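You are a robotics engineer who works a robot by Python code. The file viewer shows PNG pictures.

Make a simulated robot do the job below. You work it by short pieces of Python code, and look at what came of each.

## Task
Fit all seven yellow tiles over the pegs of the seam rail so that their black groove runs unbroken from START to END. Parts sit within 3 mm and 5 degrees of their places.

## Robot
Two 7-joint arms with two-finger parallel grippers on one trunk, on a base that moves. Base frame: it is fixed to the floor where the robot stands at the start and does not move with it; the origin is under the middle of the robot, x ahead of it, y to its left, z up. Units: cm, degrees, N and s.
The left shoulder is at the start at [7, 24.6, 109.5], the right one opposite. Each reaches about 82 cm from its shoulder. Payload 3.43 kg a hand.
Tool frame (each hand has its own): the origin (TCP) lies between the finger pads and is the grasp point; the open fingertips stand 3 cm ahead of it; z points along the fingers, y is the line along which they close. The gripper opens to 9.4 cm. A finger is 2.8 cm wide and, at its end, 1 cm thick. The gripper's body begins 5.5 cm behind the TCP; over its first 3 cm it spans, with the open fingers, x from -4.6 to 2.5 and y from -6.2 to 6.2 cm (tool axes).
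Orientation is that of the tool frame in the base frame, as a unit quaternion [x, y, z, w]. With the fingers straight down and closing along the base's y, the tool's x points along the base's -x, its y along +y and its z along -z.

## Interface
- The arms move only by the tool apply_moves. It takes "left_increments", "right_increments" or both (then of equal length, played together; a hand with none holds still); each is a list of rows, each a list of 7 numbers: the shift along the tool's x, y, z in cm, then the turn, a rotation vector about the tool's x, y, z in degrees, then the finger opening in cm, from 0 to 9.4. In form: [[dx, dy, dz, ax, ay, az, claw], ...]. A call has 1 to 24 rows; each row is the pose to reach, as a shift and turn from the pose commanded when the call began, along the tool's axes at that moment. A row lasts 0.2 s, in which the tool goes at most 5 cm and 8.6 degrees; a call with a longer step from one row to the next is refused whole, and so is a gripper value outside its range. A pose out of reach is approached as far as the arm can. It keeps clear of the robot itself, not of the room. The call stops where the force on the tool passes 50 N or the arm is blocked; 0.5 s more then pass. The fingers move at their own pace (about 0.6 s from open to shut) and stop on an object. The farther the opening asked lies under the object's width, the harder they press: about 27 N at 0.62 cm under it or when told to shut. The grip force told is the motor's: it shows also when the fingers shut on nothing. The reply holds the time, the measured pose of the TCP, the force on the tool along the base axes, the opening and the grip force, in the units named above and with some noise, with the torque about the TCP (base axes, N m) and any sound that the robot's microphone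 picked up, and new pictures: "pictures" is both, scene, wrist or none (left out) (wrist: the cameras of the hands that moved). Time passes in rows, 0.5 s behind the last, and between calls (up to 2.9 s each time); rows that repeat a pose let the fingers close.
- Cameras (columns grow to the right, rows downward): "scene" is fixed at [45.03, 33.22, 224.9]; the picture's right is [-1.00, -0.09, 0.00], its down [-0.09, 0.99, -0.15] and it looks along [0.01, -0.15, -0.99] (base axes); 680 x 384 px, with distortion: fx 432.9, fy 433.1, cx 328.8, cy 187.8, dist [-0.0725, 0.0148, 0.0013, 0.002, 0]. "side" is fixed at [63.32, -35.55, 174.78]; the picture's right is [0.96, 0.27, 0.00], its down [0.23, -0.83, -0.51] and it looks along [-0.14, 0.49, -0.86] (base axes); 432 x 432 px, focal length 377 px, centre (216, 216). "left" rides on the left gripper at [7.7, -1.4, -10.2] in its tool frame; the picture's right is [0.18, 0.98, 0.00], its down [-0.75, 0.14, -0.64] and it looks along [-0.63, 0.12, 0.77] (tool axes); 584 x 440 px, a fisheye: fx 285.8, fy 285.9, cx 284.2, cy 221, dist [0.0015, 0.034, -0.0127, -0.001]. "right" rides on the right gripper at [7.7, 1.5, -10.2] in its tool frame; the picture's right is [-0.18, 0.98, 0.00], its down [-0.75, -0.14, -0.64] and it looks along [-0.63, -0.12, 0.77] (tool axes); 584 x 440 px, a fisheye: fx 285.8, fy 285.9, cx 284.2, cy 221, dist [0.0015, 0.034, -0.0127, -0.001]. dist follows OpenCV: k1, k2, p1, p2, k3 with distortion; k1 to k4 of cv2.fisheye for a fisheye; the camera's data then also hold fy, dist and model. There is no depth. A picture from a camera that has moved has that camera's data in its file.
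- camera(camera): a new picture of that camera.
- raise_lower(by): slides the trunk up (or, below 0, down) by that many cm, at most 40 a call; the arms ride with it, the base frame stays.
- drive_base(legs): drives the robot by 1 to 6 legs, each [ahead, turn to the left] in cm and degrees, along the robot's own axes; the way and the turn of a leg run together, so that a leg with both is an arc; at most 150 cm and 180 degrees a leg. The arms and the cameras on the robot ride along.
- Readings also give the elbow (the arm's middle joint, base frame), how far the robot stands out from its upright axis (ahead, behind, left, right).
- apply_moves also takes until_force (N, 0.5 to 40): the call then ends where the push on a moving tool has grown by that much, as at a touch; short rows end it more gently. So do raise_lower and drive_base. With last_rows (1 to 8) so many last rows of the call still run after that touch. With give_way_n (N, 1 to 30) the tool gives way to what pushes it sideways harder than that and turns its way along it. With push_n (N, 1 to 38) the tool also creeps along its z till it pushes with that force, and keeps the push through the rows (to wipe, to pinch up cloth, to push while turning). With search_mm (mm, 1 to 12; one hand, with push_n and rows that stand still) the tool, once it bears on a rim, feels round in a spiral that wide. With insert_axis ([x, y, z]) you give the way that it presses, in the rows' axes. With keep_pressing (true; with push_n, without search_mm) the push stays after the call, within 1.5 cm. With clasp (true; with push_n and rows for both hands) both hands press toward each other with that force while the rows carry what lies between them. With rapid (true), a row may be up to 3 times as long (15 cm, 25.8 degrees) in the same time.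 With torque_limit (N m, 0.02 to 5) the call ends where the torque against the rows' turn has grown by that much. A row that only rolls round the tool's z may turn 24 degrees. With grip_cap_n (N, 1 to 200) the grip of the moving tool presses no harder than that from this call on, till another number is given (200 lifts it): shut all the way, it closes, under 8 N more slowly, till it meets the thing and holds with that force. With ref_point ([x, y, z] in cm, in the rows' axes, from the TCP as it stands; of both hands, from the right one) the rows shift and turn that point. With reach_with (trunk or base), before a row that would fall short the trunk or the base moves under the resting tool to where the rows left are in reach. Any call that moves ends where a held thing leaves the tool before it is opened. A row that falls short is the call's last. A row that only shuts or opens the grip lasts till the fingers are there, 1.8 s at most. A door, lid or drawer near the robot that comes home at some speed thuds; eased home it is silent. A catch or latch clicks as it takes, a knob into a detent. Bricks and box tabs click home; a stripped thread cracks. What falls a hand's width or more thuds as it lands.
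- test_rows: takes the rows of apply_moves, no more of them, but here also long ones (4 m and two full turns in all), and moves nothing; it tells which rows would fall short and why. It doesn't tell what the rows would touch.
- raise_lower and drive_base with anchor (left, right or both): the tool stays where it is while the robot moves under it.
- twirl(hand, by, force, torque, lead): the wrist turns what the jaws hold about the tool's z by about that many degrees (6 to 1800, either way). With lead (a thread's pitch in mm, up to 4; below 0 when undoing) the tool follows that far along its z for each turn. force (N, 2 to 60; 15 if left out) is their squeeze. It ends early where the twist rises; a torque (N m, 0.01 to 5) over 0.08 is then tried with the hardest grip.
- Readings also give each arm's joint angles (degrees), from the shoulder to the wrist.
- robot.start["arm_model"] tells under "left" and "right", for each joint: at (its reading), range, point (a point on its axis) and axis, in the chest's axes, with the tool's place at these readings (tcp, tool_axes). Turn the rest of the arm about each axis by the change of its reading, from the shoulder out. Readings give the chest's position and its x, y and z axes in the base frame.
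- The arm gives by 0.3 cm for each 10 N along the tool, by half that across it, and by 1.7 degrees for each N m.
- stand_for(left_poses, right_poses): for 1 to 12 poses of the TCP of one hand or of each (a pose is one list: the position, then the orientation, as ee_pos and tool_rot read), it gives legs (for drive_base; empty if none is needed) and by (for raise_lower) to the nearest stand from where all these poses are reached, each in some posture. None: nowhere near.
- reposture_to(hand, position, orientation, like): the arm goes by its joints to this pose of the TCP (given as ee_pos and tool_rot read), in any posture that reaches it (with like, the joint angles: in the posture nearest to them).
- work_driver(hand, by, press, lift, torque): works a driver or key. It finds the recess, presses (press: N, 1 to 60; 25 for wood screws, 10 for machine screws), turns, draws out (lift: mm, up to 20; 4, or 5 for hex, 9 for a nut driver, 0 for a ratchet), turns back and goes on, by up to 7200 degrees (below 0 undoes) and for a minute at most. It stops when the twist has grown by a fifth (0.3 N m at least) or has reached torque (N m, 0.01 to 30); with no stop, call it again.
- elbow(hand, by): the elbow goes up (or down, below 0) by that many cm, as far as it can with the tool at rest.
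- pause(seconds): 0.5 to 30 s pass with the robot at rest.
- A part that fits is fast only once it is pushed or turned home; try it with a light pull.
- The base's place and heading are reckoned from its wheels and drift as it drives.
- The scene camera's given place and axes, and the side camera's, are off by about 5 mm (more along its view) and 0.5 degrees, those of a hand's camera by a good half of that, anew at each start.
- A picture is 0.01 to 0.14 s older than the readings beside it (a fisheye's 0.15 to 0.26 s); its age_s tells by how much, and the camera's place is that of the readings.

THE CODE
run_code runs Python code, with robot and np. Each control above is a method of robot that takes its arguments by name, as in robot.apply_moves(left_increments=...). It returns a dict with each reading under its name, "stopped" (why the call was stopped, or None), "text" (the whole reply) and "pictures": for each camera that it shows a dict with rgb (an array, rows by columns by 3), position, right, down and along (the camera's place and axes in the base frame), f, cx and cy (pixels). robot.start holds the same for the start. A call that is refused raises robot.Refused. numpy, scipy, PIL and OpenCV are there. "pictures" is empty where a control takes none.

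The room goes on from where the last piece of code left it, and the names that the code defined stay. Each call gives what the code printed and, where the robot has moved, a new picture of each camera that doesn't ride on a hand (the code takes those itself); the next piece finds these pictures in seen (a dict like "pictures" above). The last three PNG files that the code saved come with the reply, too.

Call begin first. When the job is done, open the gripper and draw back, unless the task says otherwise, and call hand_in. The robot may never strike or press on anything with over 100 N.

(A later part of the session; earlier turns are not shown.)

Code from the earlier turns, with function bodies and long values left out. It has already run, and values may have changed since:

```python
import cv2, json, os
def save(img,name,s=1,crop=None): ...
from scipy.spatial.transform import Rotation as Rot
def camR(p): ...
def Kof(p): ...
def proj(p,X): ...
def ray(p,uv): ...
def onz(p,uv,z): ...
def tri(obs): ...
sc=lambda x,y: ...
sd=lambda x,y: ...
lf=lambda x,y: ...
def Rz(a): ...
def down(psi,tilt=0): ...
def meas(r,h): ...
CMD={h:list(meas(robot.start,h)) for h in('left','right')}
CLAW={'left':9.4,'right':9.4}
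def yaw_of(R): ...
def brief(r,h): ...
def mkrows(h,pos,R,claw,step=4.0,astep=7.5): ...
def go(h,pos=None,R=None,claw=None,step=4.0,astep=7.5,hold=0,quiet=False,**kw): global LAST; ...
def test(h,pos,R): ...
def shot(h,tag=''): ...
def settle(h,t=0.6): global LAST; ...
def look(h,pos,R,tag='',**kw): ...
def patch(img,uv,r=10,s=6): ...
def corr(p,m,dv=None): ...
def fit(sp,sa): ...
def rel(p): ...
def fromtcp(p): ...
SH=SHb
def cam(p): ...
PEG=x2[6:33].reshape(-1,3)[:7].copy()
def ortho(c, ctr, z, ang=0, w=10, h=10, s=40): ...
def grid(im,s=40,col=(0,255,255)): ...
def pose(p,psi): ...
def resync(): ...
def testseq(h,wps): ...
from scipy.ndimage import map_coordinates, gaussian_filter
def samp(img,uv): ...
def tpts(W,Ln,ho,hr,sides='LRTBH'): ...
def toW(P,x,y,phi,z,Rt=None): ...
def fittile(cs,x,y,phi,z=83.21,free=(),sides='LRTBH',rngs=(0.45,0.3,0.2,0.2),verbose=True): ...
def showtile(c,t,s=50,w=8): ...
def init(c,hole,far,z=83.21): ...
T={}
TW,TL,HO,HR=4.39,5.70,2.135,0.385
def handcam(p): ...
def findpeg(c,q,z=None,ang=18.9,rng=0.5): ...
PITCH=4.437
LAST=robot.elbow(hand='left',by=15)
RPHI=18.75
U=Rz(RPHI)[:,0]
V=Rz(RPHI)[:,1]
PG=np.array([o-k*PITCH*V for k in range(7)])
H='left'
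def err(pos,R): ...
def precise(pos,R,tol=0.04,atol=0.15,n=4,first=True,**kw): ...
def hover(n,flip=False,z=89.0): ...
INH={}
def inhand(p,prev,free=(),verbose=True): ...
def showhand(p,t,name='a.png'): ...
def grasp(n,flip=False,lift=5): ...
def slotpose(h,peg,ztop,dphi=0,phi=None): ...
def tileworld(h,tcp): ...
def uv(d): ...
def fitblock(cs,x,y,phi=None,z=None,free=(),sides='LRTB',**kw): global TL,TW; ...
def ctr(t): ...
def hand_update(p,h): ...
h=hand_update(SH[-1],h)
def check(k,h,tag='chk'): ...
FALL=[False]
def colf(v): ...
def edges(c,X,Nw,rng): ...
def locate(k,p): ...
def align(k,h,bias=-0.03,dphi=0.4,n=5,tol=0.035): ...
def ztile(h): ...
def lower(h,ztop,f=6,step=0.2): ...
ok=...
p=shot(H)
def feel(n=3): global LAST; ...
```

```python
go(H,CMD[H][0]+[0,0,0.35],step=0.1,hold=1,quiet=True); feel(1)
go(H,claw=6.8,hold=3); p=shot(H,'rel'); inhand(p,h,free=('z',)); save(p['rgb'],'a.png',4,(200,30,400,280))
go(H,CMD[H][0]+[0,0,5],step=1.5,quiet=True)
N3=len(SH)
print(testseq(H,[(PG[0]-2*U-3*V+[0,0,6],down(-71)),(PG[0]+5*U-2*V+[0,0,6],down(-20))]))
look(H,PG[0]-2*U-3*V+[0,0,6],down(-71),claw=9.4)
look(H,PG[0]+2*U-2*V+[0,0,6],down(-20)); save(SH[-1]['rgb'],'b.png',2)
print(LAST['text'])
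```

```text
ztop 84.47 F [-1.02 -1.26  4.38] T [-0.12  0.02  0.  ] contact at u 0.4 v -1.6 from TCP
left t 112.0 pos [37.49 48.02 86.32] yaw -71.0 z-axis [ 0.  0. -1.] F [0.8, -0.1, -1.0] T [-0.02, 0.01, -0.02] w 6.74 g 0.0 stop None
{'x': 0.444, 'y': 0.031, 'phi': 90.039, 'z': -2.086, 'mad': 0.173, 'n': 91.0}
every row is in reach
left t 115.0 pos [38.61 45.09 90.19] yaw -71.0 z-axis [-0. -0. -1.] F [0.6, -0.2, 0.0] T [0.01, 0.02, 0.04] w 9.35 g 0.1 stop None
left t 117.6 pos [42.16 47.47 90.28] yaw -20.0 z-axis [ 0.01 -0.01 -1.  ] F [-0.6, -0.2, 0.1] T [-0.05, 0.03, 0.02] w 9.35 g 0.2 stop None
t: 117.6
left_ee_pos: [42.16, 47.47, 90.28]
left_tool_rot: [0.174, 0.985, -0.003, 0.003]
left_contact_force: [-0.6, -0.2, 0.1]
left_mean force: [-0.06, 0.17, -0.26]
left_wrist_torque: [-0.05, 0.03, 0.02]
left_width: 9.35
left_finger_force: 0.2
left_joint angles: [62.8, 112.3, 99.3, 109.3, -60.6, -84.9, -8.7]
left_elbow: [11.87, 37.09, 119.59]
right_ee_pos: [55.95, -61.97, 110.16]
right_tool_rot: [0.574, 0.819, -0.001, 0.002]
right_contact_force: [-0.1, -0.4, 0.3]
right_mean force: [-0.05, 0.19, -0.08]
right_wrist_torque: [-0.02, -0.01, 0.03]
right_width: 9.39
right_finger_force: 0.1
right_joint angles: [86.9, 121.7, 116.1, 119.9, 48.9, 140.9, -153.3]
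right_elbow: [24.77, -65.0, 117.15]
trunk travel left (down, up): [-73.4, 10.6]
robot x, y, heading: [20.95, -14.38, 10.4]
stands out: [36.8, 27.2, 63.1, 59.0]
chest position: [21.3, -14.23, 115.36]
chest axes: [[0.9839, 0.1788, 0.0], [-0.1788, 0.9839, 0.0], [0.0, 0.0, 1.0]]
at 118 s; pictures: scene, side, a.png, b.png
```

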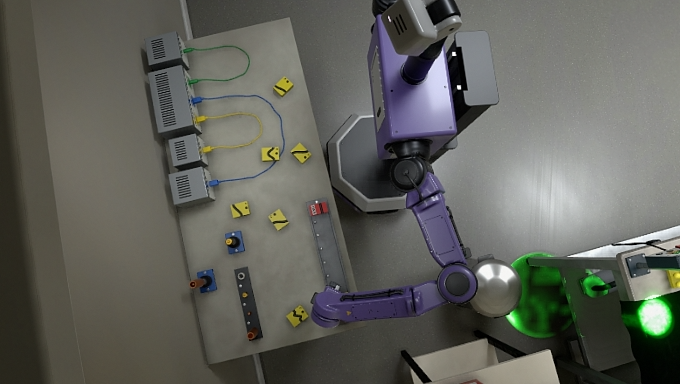

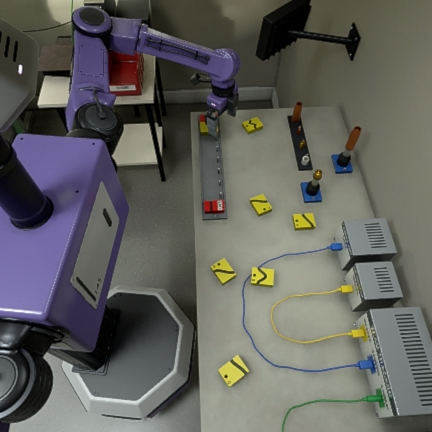

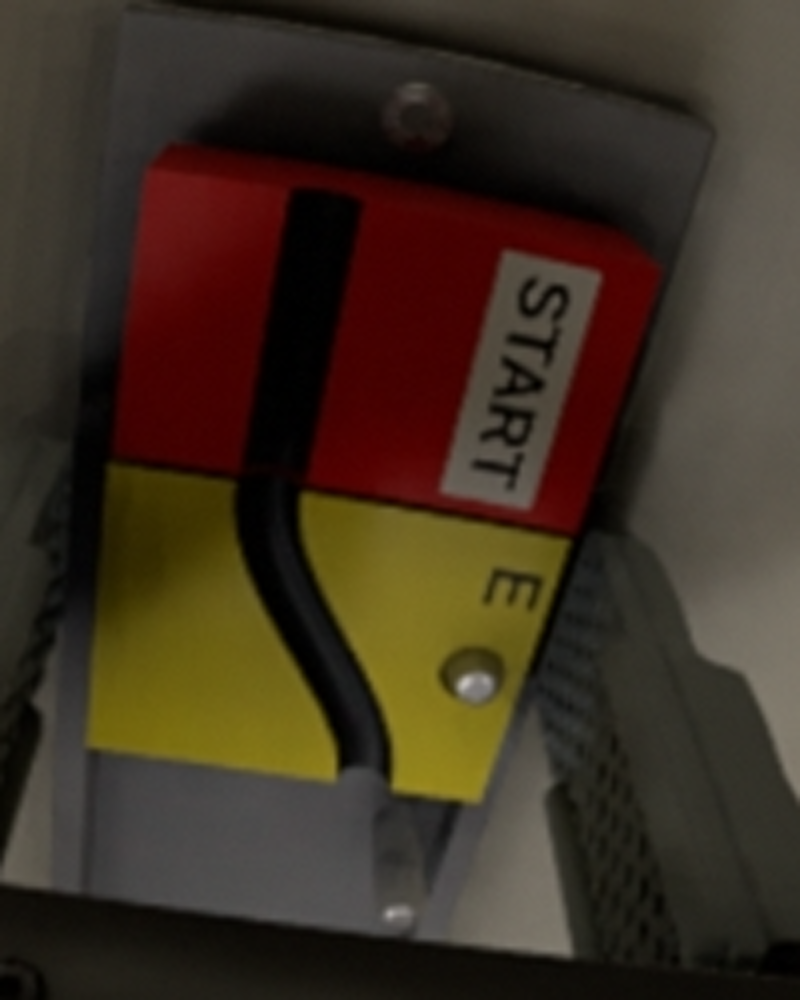

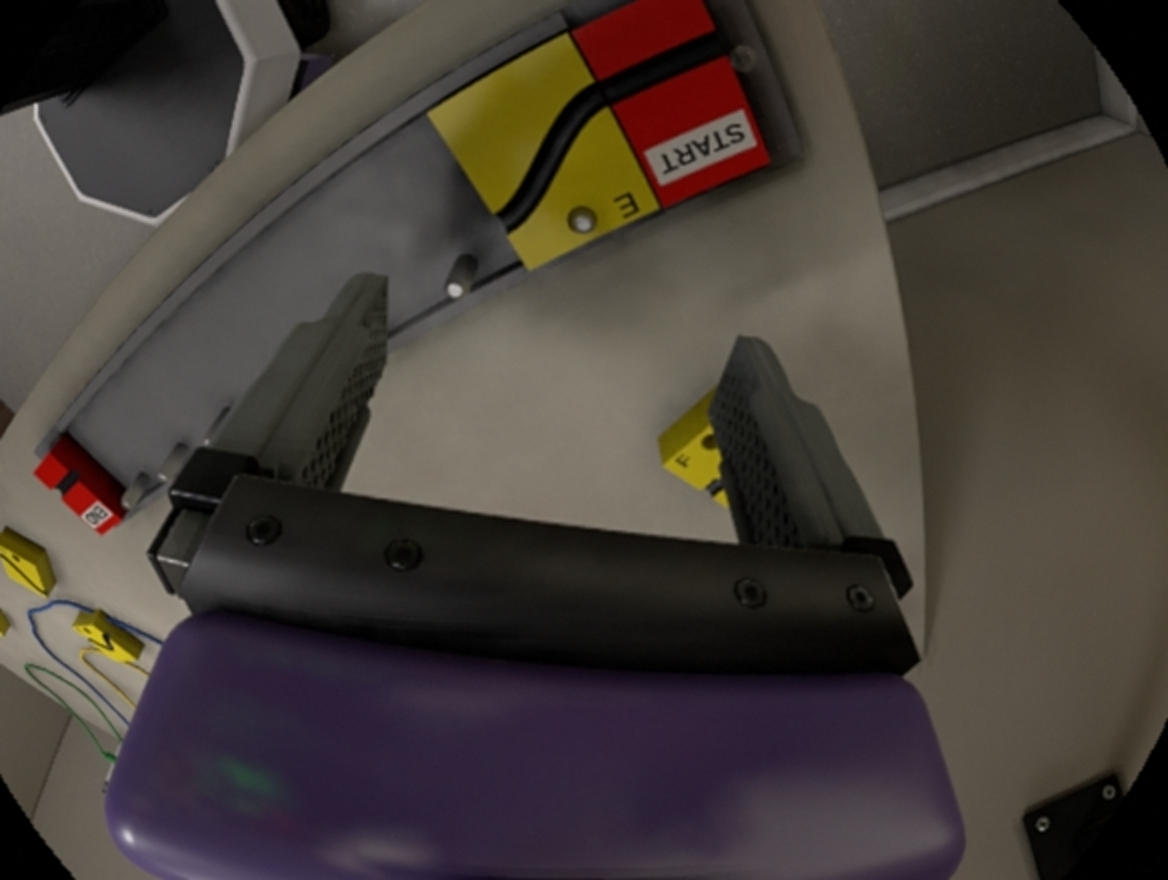

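```python
FALL[0]=True
s0=PG[0]-HO*U-0.1*U-0.1*V
for p in SH[N3-1:]:
    c=cam(p); t=fittile([c],s0[0],s0[1],RPHI,z=84.1,free=('z',),sides='LRTB'); b=fitblock([c],*(s0+3.98*V)[:2],z=84.1,free=('z',),sides='RTB'); print('   tile-block',uv(ctr(t)-ctr(b)))
FALL[0]=False
hc=handcam(SH[N3-2])
for uv_,yy in [((447,284),-2.8),((692,327),2.8)]:
    d=ray(hc,lf(*uv_))[0]; print('finger',hc['position']+d*(yy-hc['position'][1])/d[1])
ims=[grid(ortho(cam(SH[i]),PEG[5]-HO*U,82.3,18.6,4,9,80),80) for i in (0,4,8)]+[grid(ortho(cam(SH[-1]),PG[1]-HO*U,82.3,18.6,4,9,80),80)]
save(np.hstack(ims),'a.png')
for i,P in ((0,PEG[5]),(4,PEG[5]),(8,PEG[5]),(-1,PG[1])): print(uv(cam(SH[i])['position']-(P-HO*U))+[0,0,84.37-82.3])
```

```text
{'x': 37.669, 'y': 47.612, 'phi': 18.925, 'z': 84.221, 'mad': 0.123, 'n': 71.0}
{'x': 36.409, 'y': 51.416, 'phi': 18.772, 'z': 84.14, 'mad': 0.066, 'n': 55.0}
   tile-block [-0.03 -4.01  0.08]
{'x': 37.578, 'y': 47.667, 'phi': 19.02, 'z': 84.0, 'mad': 0.063, 'n': 71.0}
{'x': 36.319, 'y': 51.474, 'phi': 18.857, 'z': 83.871, 'mad': 0.045, 'n': 57.0}
   tile-block [-0.03 -4.01  0.13]
{'x': 37.629, 'y': 47.802, 'phi': 18.976, 'z': 84.128, 'mad': 0.061, 'n': 71.0}
{'x': 36.384, 'y': 51.654, 'phi': 18.761, 'z': 83.981, 'mad': 0.057, 'n': 43.0}
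   tile-block [-0.06 -4.05  0.15]
finger [-2.54 -2.8  -0.78]
finger [-2.18  2.8  -1.45]
[-3.46  7.24 26.13]
[ 1.41 -0.52 21.93]
[ 6.96  8.25 22.94]
[-2.74  6.7  18.12]
at 118 s; pictures: a.png
```

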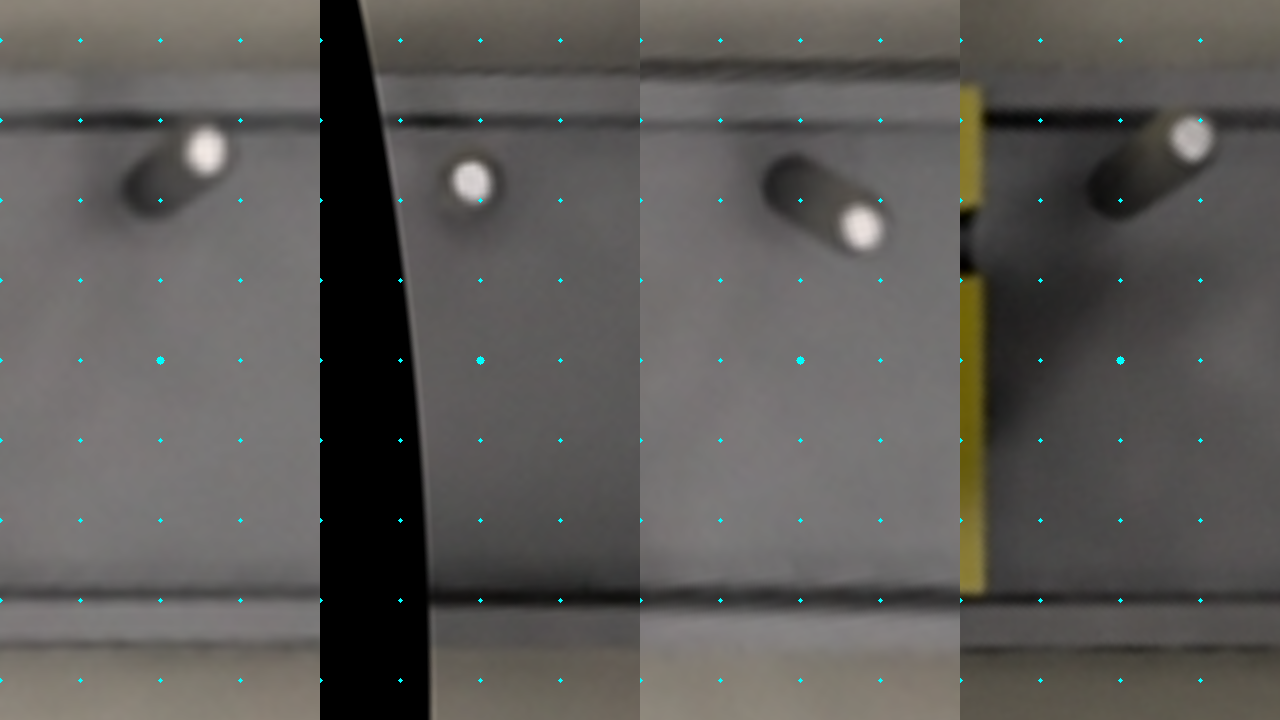

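```python
ZG=85.42; ZS=84.08
YAW=[-20.]
def travel(pos,psi,z=96,via=None,dry=False):
    # lift, turn through the given (unwrapped) yaw while moving, all at height z
    p0=CMD[H][0].copy(); y0=yaw_of(CMD[H][1]); y0+=360*round((YAW[0]-y0)/360)
    pts=[np.array([p0[0],p0[1],z])]+([np.array([via[0],via[1],z])] if via is not None else [])+[np.array([pos[0],pos[1],z])]
    if len(pts)==2: pts.insert(1,(pts[0]+pts[1])/2)
    wps=list(zip(pts,[down(y0),down((y0+psi)/2),down(psi)]))
    t=testseq(H,wps+[([pos[0],pos[1],85.4],down(psi))]); print(t)
    if not t.startswith('every') or dry: return False
    for q,R in wps:
        r=go(H,q,R,quiet=True)
        if r['stopped']: return False
    YAW[0]=psi; print(LAST['left_joint angles'],LAST['left_elbow']); return True
t=T['B']
if travel((t['x'],t['y']),t['phi']-90+360): hover('B')
```

```text
every row is in reach
[124.6, 24.9, 51.0, 106.2, -42.4, -73.5, 173.0] [44.96, 25.18, 129.15]
{'x': 65.13, 'y': 2.429, 'phi': -170.986, 'mad': 0.2, 'n': 93.0}
{'x': 65.126, 'y': 2.459, 'phi': -170.987, 'z': 83.135, 'mad': 0.105, 'n': 93.0}
[123.5, 15.9, 39.8, 104.9, -44.8, -56.7, 166.0] [47.21, 21.94, 129.19]
at 124 s; pictures: scene, side, a.png
```

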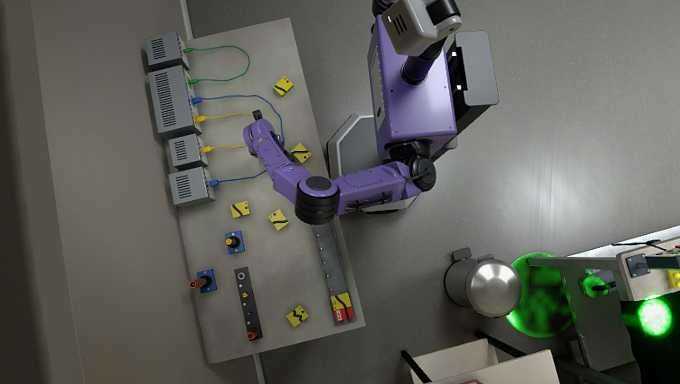

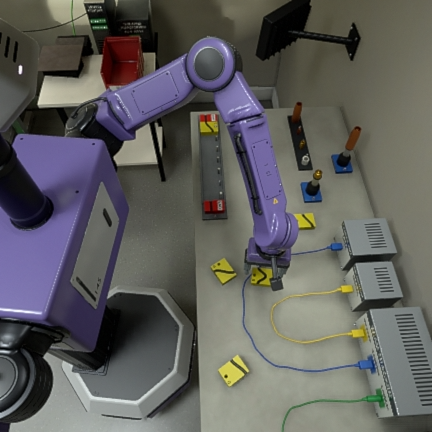

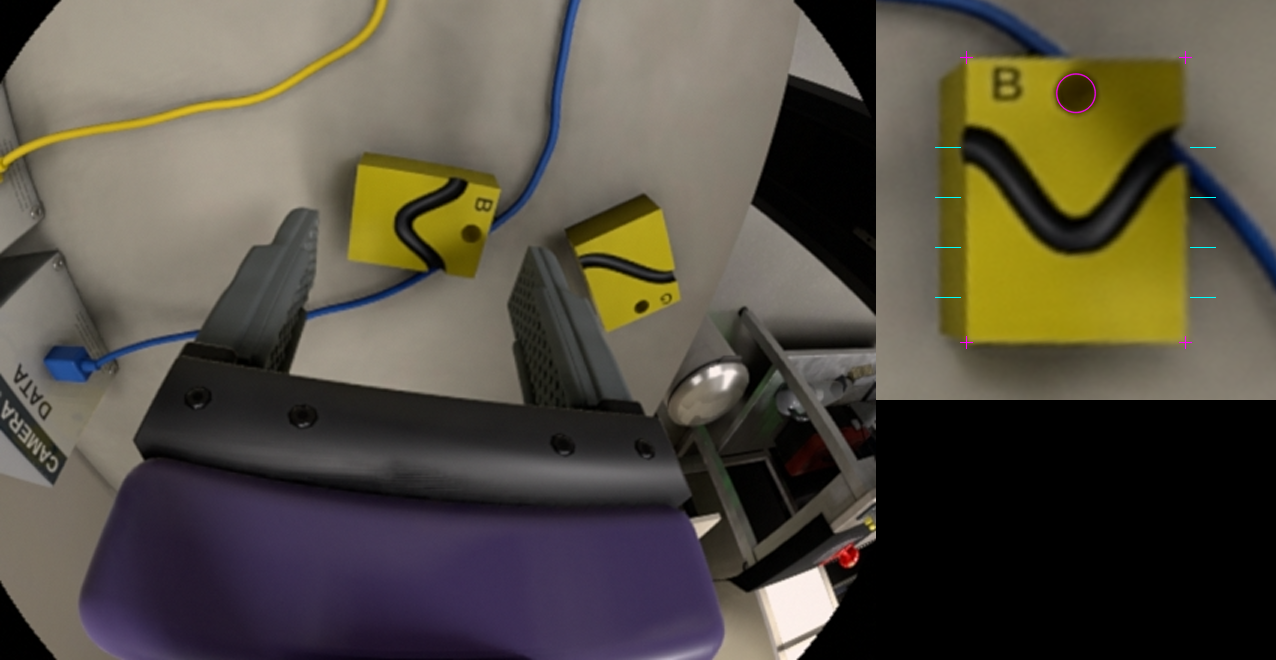

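```python
def grasp(n,flip=False,lift=5):
    t=T[n]; psi=t['phi']+(90 if flip else -90); R=down(psi)
    go(H,[t['x'],t['y'],87.0],R,claw=6.9,quiet=True)
    r=go(H,[t['x'],t['y'],ZG],R,step=0.5,hold=2,until_force=6,quiet=True)
    if r['stopped']: return
    precise([t['x'],t['y'],ZG],R,first=False,tol=0.1,atol=0.4,n=2)
    go(H,claw=5.9,hold=1,quiet=True); go(H,claw=4.9,hold=3)
    p=shot(H,'grip'+n); zt=83.21-p['tcp'][0][2]
    h=inhand(p,dict(x=0.15,y=0,phi=-90 if flip else 90,z=zt)); print('z in hand',zt)
    r=go(H,CMD[H][0]+[0,0,1.5],step=0.4,hold=1,until_force=5)
    if r['stopped']: return
    go(H,CMD[H][0]+[0,0,lift-1.5],step=2,hold=2)
    p=shot(H,'lift'+n); h['z0']=zt; h=hand_update(p,h); print('hand',h['hole'],h['phi'],'zfit',h['zf']); inhand(p,h,free=('z','rx','ry')); INH[n]=h; showhand(p,h); return h
h=grasp('B')
```

```text
precise n 1 err [0.05 0.15 0.1 ] [ 0.09 -0.07  0.25] F [-0.6, 0.3, -0.6]
left t 130.1 pos [65.11  2.26 85.3 ] yaw 98.8 z-axis [-0. -0. -1.] F [-0.9, 0.4, 0.1] T [-0.05, -0.01, 0.01] w 5.54 g 26.5 stop None
{'x': -0.009, 'y': 0.037, 'phi': 90.203, 'mad': 0.32, 'n': 89.0}
z in hand -2.0900000000000034
left t 131.5 pos [64.94  2.45 86.84] yaw 98.8 z-axis [-0. -0. -1.] F [-0.3, -0.7, -0.1] T [0.0, -0.03, 0.01] w 5.54 g 26.6 stop None
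left t 132.4 pos [65.07  2.39 90.32] yaw 98.8 z-axis [-0. -0. -1.] F [0.0, -0.2, -0.3] T [-0.01, -0.01, 0.01] w 5.54 g 26.7 stop None
hand [ 0.02  2.17 -2.15] 90.06057158879709 zfit -2.202496369976202
{'x': 0.014, 'y': 0.041, 'phi': 89.823, 'z': -2.15, 'rx': 0.963, 'ry': 0.599, 'mad': 0.214, 'n': 90.0}
at 132 s; pictures: scene, side, a.png
```

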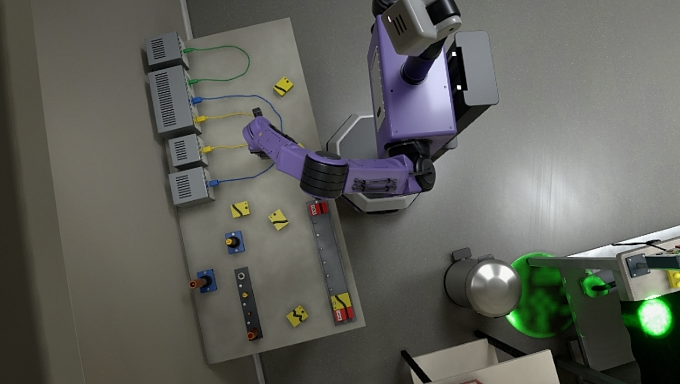

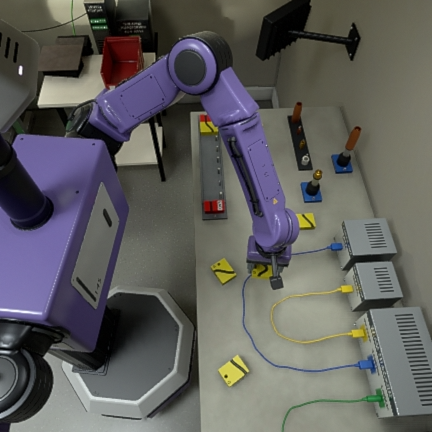

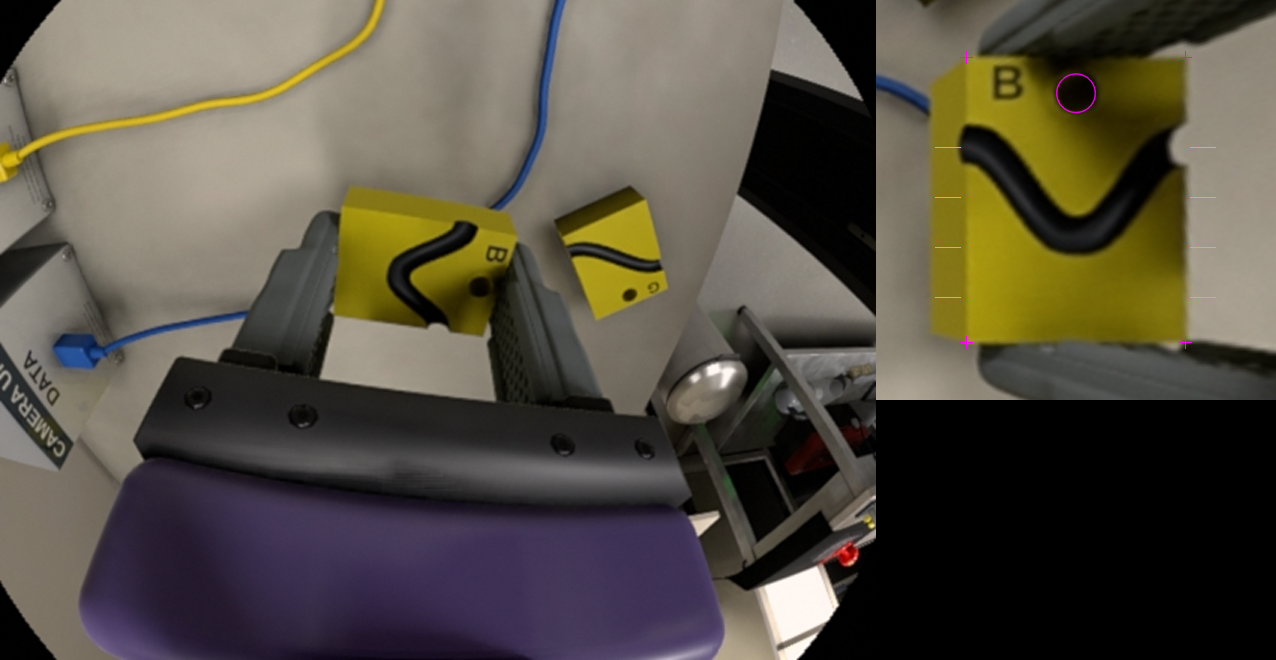

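```python
PG0=PG.copy(); PG=PG-0.1*U-0.08*V
def locate(k,p):
    c=cam(p); FALL[0]=True
    try:
        s0=PG[k-1]-HO*U; b=fittile([c],s0[0],s0[1],RPHI,z=ZS,verbose=False,sides='RTB',rngs=(0.4,0.3,0.2))
        b=fittile([c],b['x'],b['y'],b['phi'],z=ZS,free=('z',),verbose=False,sides='RTB',rngs=(0.2,0.2)); zf=b['z']
        b=fittile([c],b['x'],b['y'],b['phi'],z=ZS+0.6*np.clip(zf-ZS,-.3,.3),verbose=False,sides='RTB',rngs=(0.2,0.2)); b['zf']=zf
        q=b['hole']-PITCH*V
    finally: FALL[0]=False
    q[2]=b['z']+0.3; b['c']=c; return q,b
def approach(k,h):
    q,R=slotpose(h,PG[k],86.9,0.4)
    if not travel(q-3.2*V,RPHI-h['phi'],z=95): return
    go(H,q-3.2*V,R,step=2,hold=3,quiet=True)
    p=shot(H,'off'); h.update(hand_update(p,h)); print('hand',h['hole'],h['phi'],h['zf'])
    pq,b=locate(k,p); pk,s=findpeg(b['c'],pq,z=pq[2]); print('offset view: peg from tile',uv(pq-PG[k]),'zf %.2f phi %.2f'%(b['zf'],b['phi']),'peg seen',uv(pk-PG[k]),s)
    save(grid(ortho(b['c'],pq,pq[2],RPHI,12,6,70),70),'b.png')
    q,R=slotpose(h,pq,86.8,0.4); go(H,q,R,step=1.5,hold=3,quiet=True)
    align(k,h); print(LAST['left_joint angles'],LAST['left_elbow'])
approach(1,h)
```

```text
every row is in reach
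[135.1, 129.3, 59.5, 126.6, -50.6, -144.3, -22.6] [9.27, 32.74, 102.76]
hand [ 0.03  2.17 -2.12] 90.11236002093243 -2.143979869168195
offset view: peg from tile [ 0.05  0.12 -0.06] zf 83.96 phi 19.19 peg seen [ 0.2   0.44 -0.06] 16.185058055767435
t 142.4 hole-peg (u,v,z) [ 0.07 -0.03  2.26] dphi 0.74 (to ref 0.38) peg-nom [-0.04  0.42] mad 0.15 n 54 tilt [-0.09 -0.07] F [ 0.1  0.7 -0.7]
t 143.3 hole-peg (u,v,z) [ 0.08 -0.07  2.23] dphi 0.74 (to ref 0.39) peg-nom [-0.04  0.47] mad 0.18 n 54 tilt [-0.09 -0.07] F [-0.   0.2 -0.1]
t 144.2 hole-peg (u,v,z) [-0.02 -0.08  2.23] dphi 0.17 (to ref 0.06) peg-nom [-0.04  0.41] mad 0.19 n 54 tilt [-0.09 -0.07] F [-0.2  0.3 -0.2]
t 145.1 hole-peg (u,v,z) [-0.02 -0.06  2.22] dphi 0.17 (to ref 0.01) peg-nom [-0.03  0.39] mad 0.18 n 54 tilt [-0.09 -0.07] F [-0.2  0.8 -0.2]
[135.9, 133.6, 53.0, 119.5, -68.6, -131.2, -41.0] [8.83, 31.3, 101.02]
at 145 s; pictures: scene, side, b.png, a.png
```

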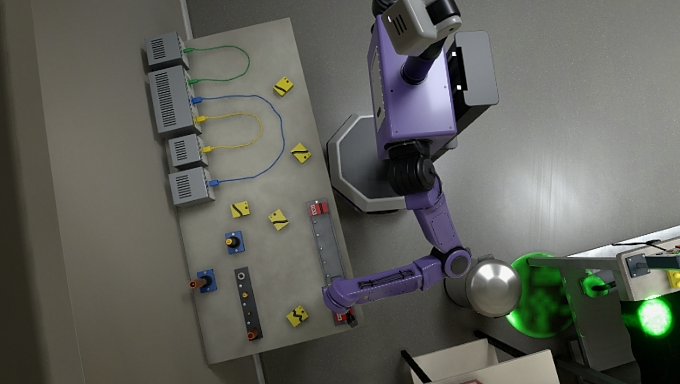

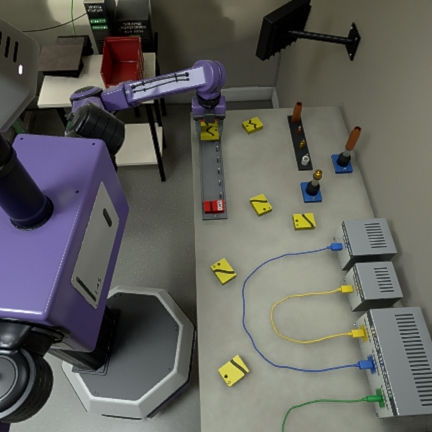

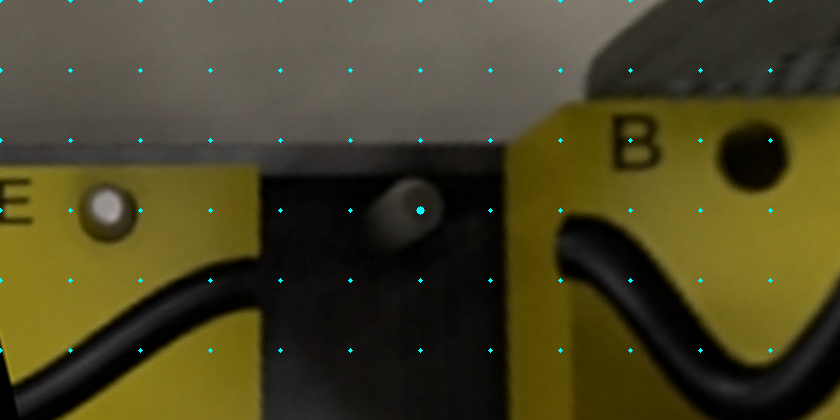

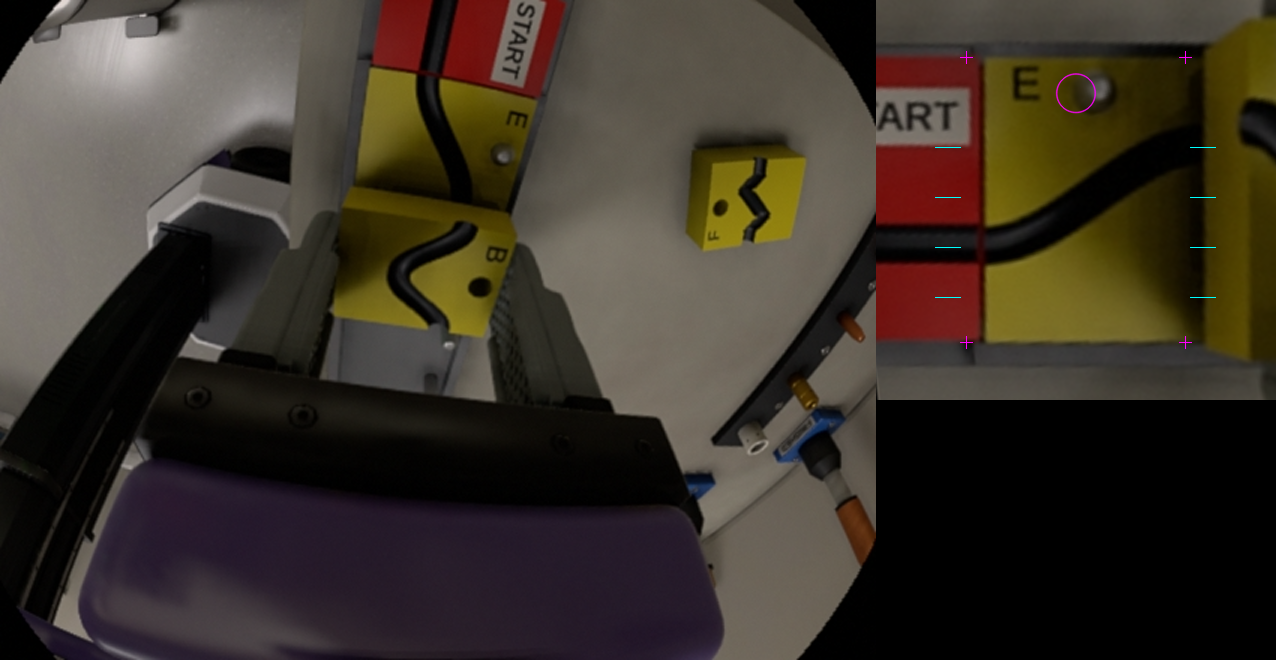

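```python
def seam(c,ctr_,z,phi,rng=0.6):
    # dark seam line near ctr_ (mid-length), returns its centre and direction
    A=Rz(phi); us=np.linspace(-2.5,2.5,21); ts=np.linspace(-rng-.25,rng+.25,int((2*rng+.5)/0.01)+1)
    X=np.array([ctr_[0],ctr_[1],z])+us[:,None,None]*A[:,0]+ts[None,:,None]*A[:,1]
    v=samp(c['rgb'].astype(float),proj(c,X))[...,0]; ok=np.median(v,1)>0.55*np.median(v)
    v=gaussian_filter(v,(0,2)); d=np.minimum(v[:,:-26],v[:,26:])-v[:,13:-13]; tt=ts[13:-13]
    j=np.argmax(d[ok].mean(0)); pts=[]
    for i in np.where(ok)[0]:
        m=np.abs(tt-tt[j])<0.09; dd=d[i]*m
        if dd.max()>3: w=np.clip(dd-0.6*dd.max(),0,None); pts.append((us[i],(w*tt).sum()/w.sum()))
    pts=np.array(pts); f=np.polyfit(pts[:,0],pts[:,1],1)
    return np.array([ctr_[0],ctr_[1],z])+f[1]*A[:,1],phi+np.degrees(f[0]),d[ok].mean(0)[j],len(pts)
def locate(k,p):
    c=cam(p); FALL[0]=True
    try:
        s0=PG[k-1]-HO*U; sm=seam(c,s0+PITCH/2*V,ZS,RPHI)[0]; s0=sm-PITCH/2*V
        b=fittile([c],s0[0],s0[1],RPHI,z=ZS,verbose=False,sides='LTB',rngs=(0.35,0.2))
        b=fittile([c],b['x'],b['y'],b['phi'],z=ZS,free=('z',),verbose=False,sides='LTB',rngs=(0.15,0.15)); zf=b['z']
        b=fittile([c],b['x'],b['y'],b['phi'],z=ZS+0.6*np.clip(zf-ZS,-.3,.3),verbose=False,sides='LTB',rngs=(0.15,0.15)); b['zf']=zf
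        sm,sphi,sd_,sn=seam(c,ctr(b)+PITCH/2*V,b['z'],RPHI,0.3); b['seam']=(sphi,sd_,sn)
        dv=(sm-PITCH/2*V-ctr(b))@V; b['dv']=dv; b['x']+=dv*V[0]; b['y']+=dv*V[1]
        q=ctr(b)+(HO+0.03)*U-PITCH*V
    finally: FALL[0]=False
    q[2]=b['z']+0.3; b['c']=c; return q,b
for p in SH[-5:]:
    q_,b=locate(1,p); print(uv(q_-PG[1]),'phi %.2f zf %.2f dv %.3f'%(b['phi'],b['zf'],b['dv']),np.round(b['seam'],2))
align(1,h)
```

```text
[ 0.08 -0.58 -0.06] phi 19.17 zf 83.96 dv 0.011 [20.28  5.75  2.  ]
[-0.01  0.11 -0.03] phi 19.17 zf 84.02 dv 0.038 [19.05 43.91 18.  ]
[-0.01  0.12 -0.05] phi 19.13 zf 83.98 dv 0.037 [19.04 41.23 18.  ]
[-0.01  0.04 -0.06] phi 19.06 zf 83.97 dv 0.038 [18.89 41.12 18.  ]
[-0.    0.04 -0.05] phi 19.03 zf 83.98 dv 0.037 [18.93 39.55 18.  ]
t 145.1 hole-peg (u,v,z) [-0.06  0.28  2.22] dphi 0.17 (to ref -0.13) peg-nom [-0.    0.04] mad 0.13 n 55 tilt [-0.09 -0.07] F [-0.2  0.8 -0.2]
t 146.0 hole-peg (u,v,z) [-0.    0.06  2.23] dphi 0.17 (to ref -0.20) peg-nom [0.07 0.08] mad 0.08 n 55 tilt [-0.09 -0.07] F [ 0.7 -0.1 -0.4]
t 146.9 hole-peg (u,v,z) [-0.02 -0.04  2.33] dphi 0.17 (to ref -0.18) peg-nom [0.1  0.08] mad 0.07 n 55 tilt [-0.09 -0.07] F [ 0.8 -0.9  0. ]
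at 147 s; pictures: scene, side, a.png
```

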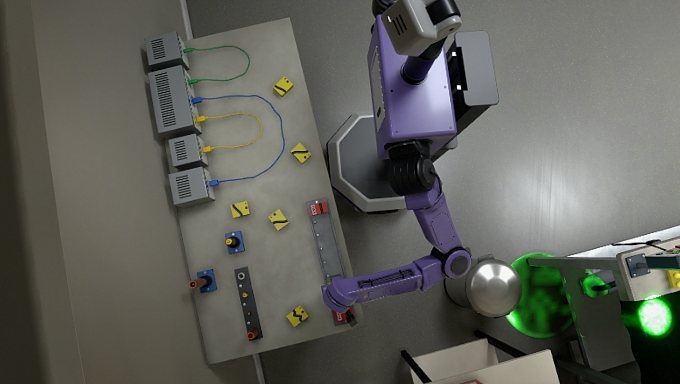

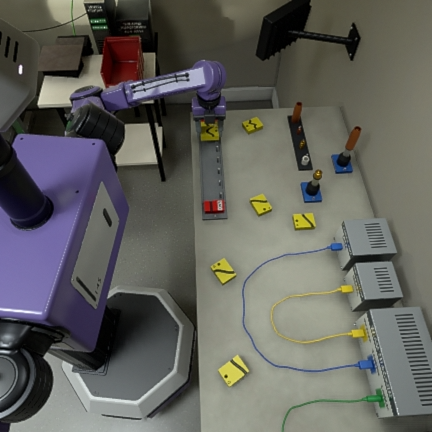

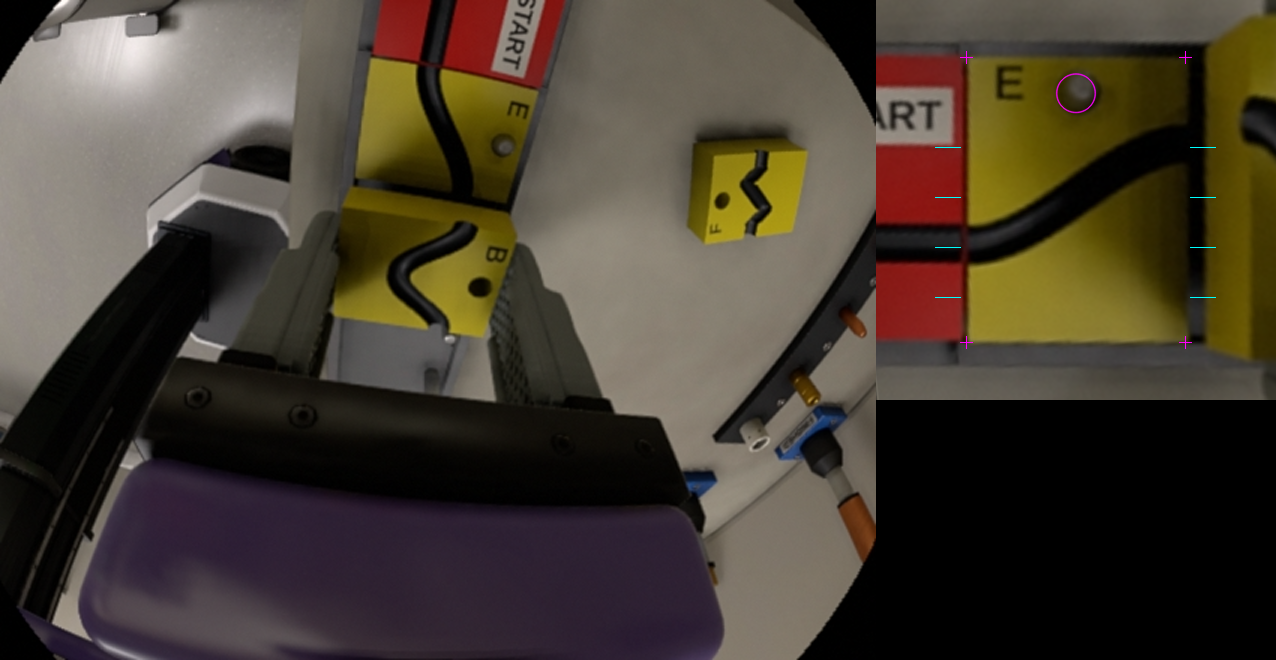

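```python
def insert(k,h):
    ok=lower(h,85.7)
    if ok: ok=lower(h,84.6)
    if ok: ok=lower(h,83.75,f=5,step=0.1)
    feel(2); p=shot(H,'down'); inhand(p,h,free=('z',)); 
    im=cv2.resize(p['rgb'][0:280,180:400],None,fx=3,fy=3,interpolation=cv2.INTER_CUBIC)
    save(np.hstack([im,ortho(cam(p),PG[k]-HO*U+2.2*V,ZS,RPHI,10,10.5,80)]),'a.png')
_go=go
def go(h,pos=None,R=None,claw=None,step=4.0,astep=7.5,hold=0,quiet=False,**kw):
    global LAST
    pos=CMD[h][0].copy() if pos is None else np.asarray(pos,float); R=CMD[h][1].copy() if R is None else R
    if claw is not None: CLAW[h]=claw
    while True:
        d,rv,n=mkrows(h,pos,R,CLAW[h],step,astep); m=min(n,24-hold)
        rows=[list(d*i/n)+list(rv*i/n)+[CLAW[h]] for i in range(1,m+1)]
        if m==n: rows+= [rows[-1]]*hold
        rows=[[float(x) for x in q] for q in rows]
        r=robot.apply_moves(**{h+'_increments':rows},pictures='none',**kw); LAST=r
        p0,R0=CMD[h]; CMD[h]=[p0+R0@(d*m/n),R0@Rot.from_rotvec(rv*m/n,degrees=True).as_matrix()]
        pm,Rm=meas(r,h)
        if r['stopped']:
            print('!! stopped:',r['stopped'][:110]); 
            if np.linalg.norm(rv)<0.01 and np.linalg.norm(d)>0: e=R0@d/np.linalg.norm(d); CMD[h]=[p0+e*((pm-p0)@e),R0]
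            else: CMD[h]=[pm,Rm]
            break
        if np.linalg.norm(pm-CMD[h][0])>0.8:
            print('!!',r['text']); CMD[h]=[pm,Rm]; r['stopped']='fell short'; break
        if m==n: break
    if 'sound' in r['text'] or 'heard' in r['text']: print([l for l in r['text'].split('\n') if 'sound' in l or 'heard' in l])
    if not quiet: brief(r,h)
    return r
insert(1,h)
```

```text
ztop 85.61 F [-0.1  3.3  1.1] T [0.11, 0.03, 0.02] None
ztop 84.64 F [ 0.3 -0.7 -0.1] T [-0.02, -0.01, 0.01] None
!! stopped: stopped in row 10 (left hand): the force on the tool changed by as much as was asked; the commanded pose now l
ztop 84.13 F [0.3 0.6 0.8] T [0.04, -0.04, 0.05] stopped in row 10 (left hand): the force on the tool changed by as much as was asked; the commanded pose now lies on the row's line, as far along as the tool got
ztop 84.13 F [-0.27  0.37  0.53] T [0.02 0.01 0.01] 
{'x': 0.063, 'y': 0.034, 'phi': 89.958, 'z': -2.152, 'mad': 0.194, 'n': 90.0}
at 154 s; pictures: scene, side, a.png
```

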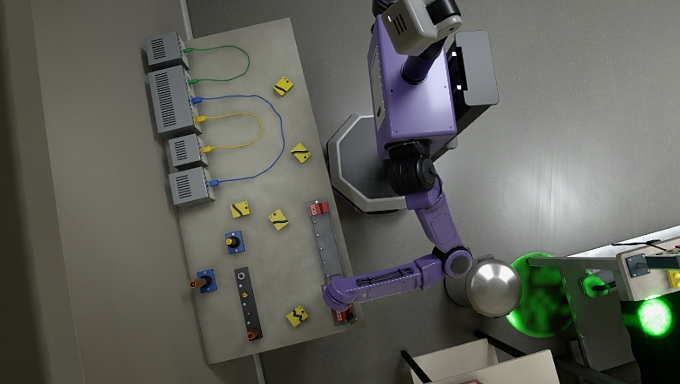

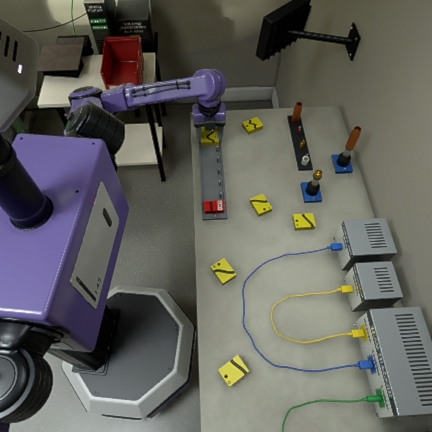

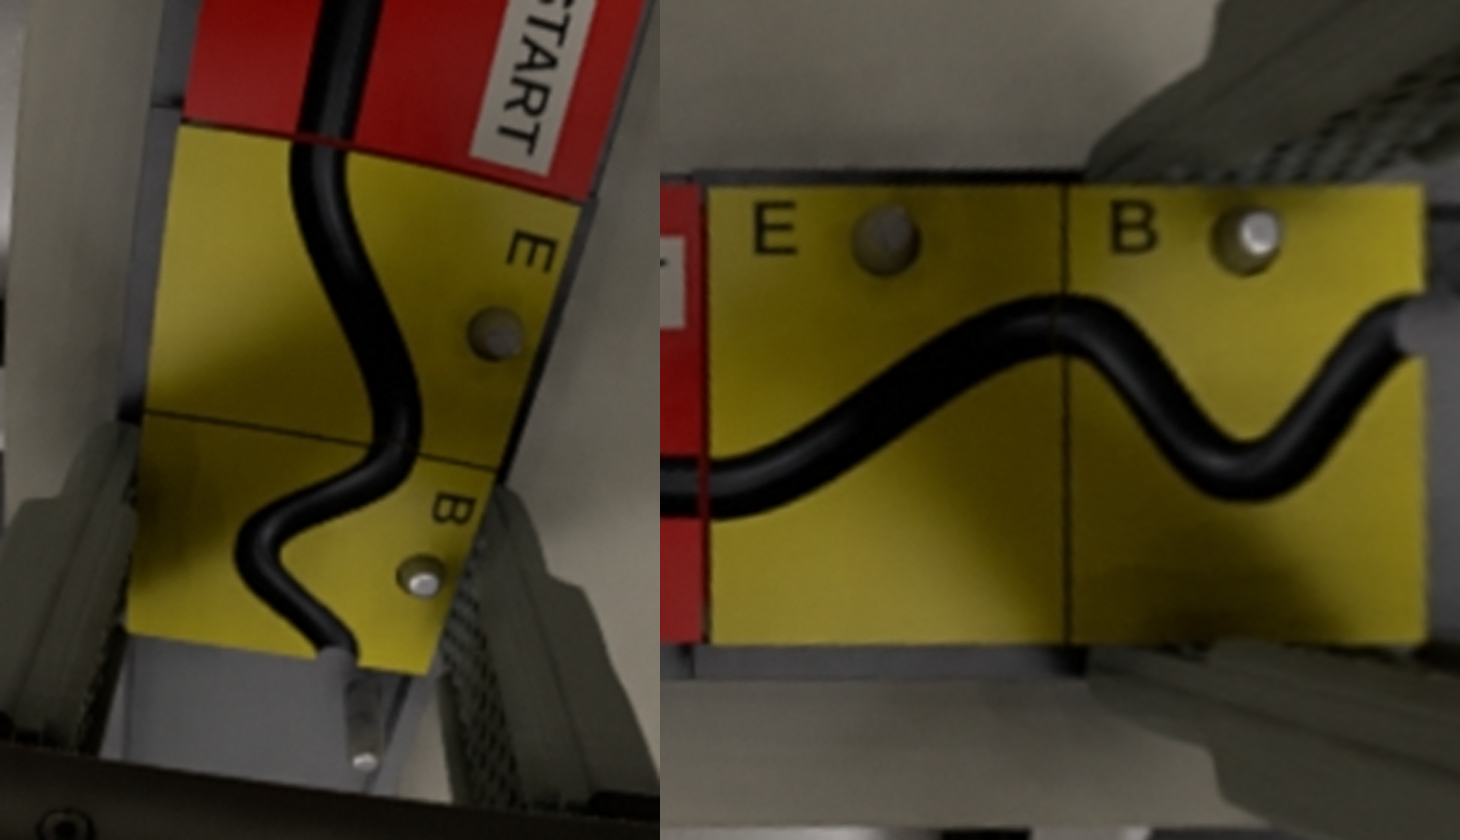

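```python
def release(k,h):
    go(H,claw=6.8,hold=3,quiet=True); p=shot(H,'rel'); inhand(p,h,free=('z',))
    go(H,CMD[H][0]+[0,0,4],step=1.0,hold=2,quiet=True); p=shot(H,'after')
    save(ortho(cam(p),PG[k]-HO*U+2.2*V,ZS,RPHI,14,8,70),'b.png')
release(1,h)
t=T['G']
if travel((t['x'],t['y']),t['phi']-90): hover('G')
```

```text
{'x': 0.004, 'y': 0.032, 'phi': 89.721, 'z': -2.109, 'mad': 0.251, 'n': 90.0}
every row is in reach
[113.2, 37.9, 67.5, 127.0, -54.5, -87.1, 149.0] [43.6, 30.46, 124.09]
{'x': 55.138, 'y': 1.069, 'phi': 140.194, 'mad': 0.452, 'n': 94.0}
{'x': 55.171, 'y': 1.148, 'phi': 139.912, 'z': 83.024, 'mad': 0.127, 'n': 94.0}
[104.4, 35.6, 62.7, 124.8, -68.2, -80.5, 149.1] [45.43, 29.75, 120.47]
at 163 s; pictures: scene, side, b.png, a.png
```

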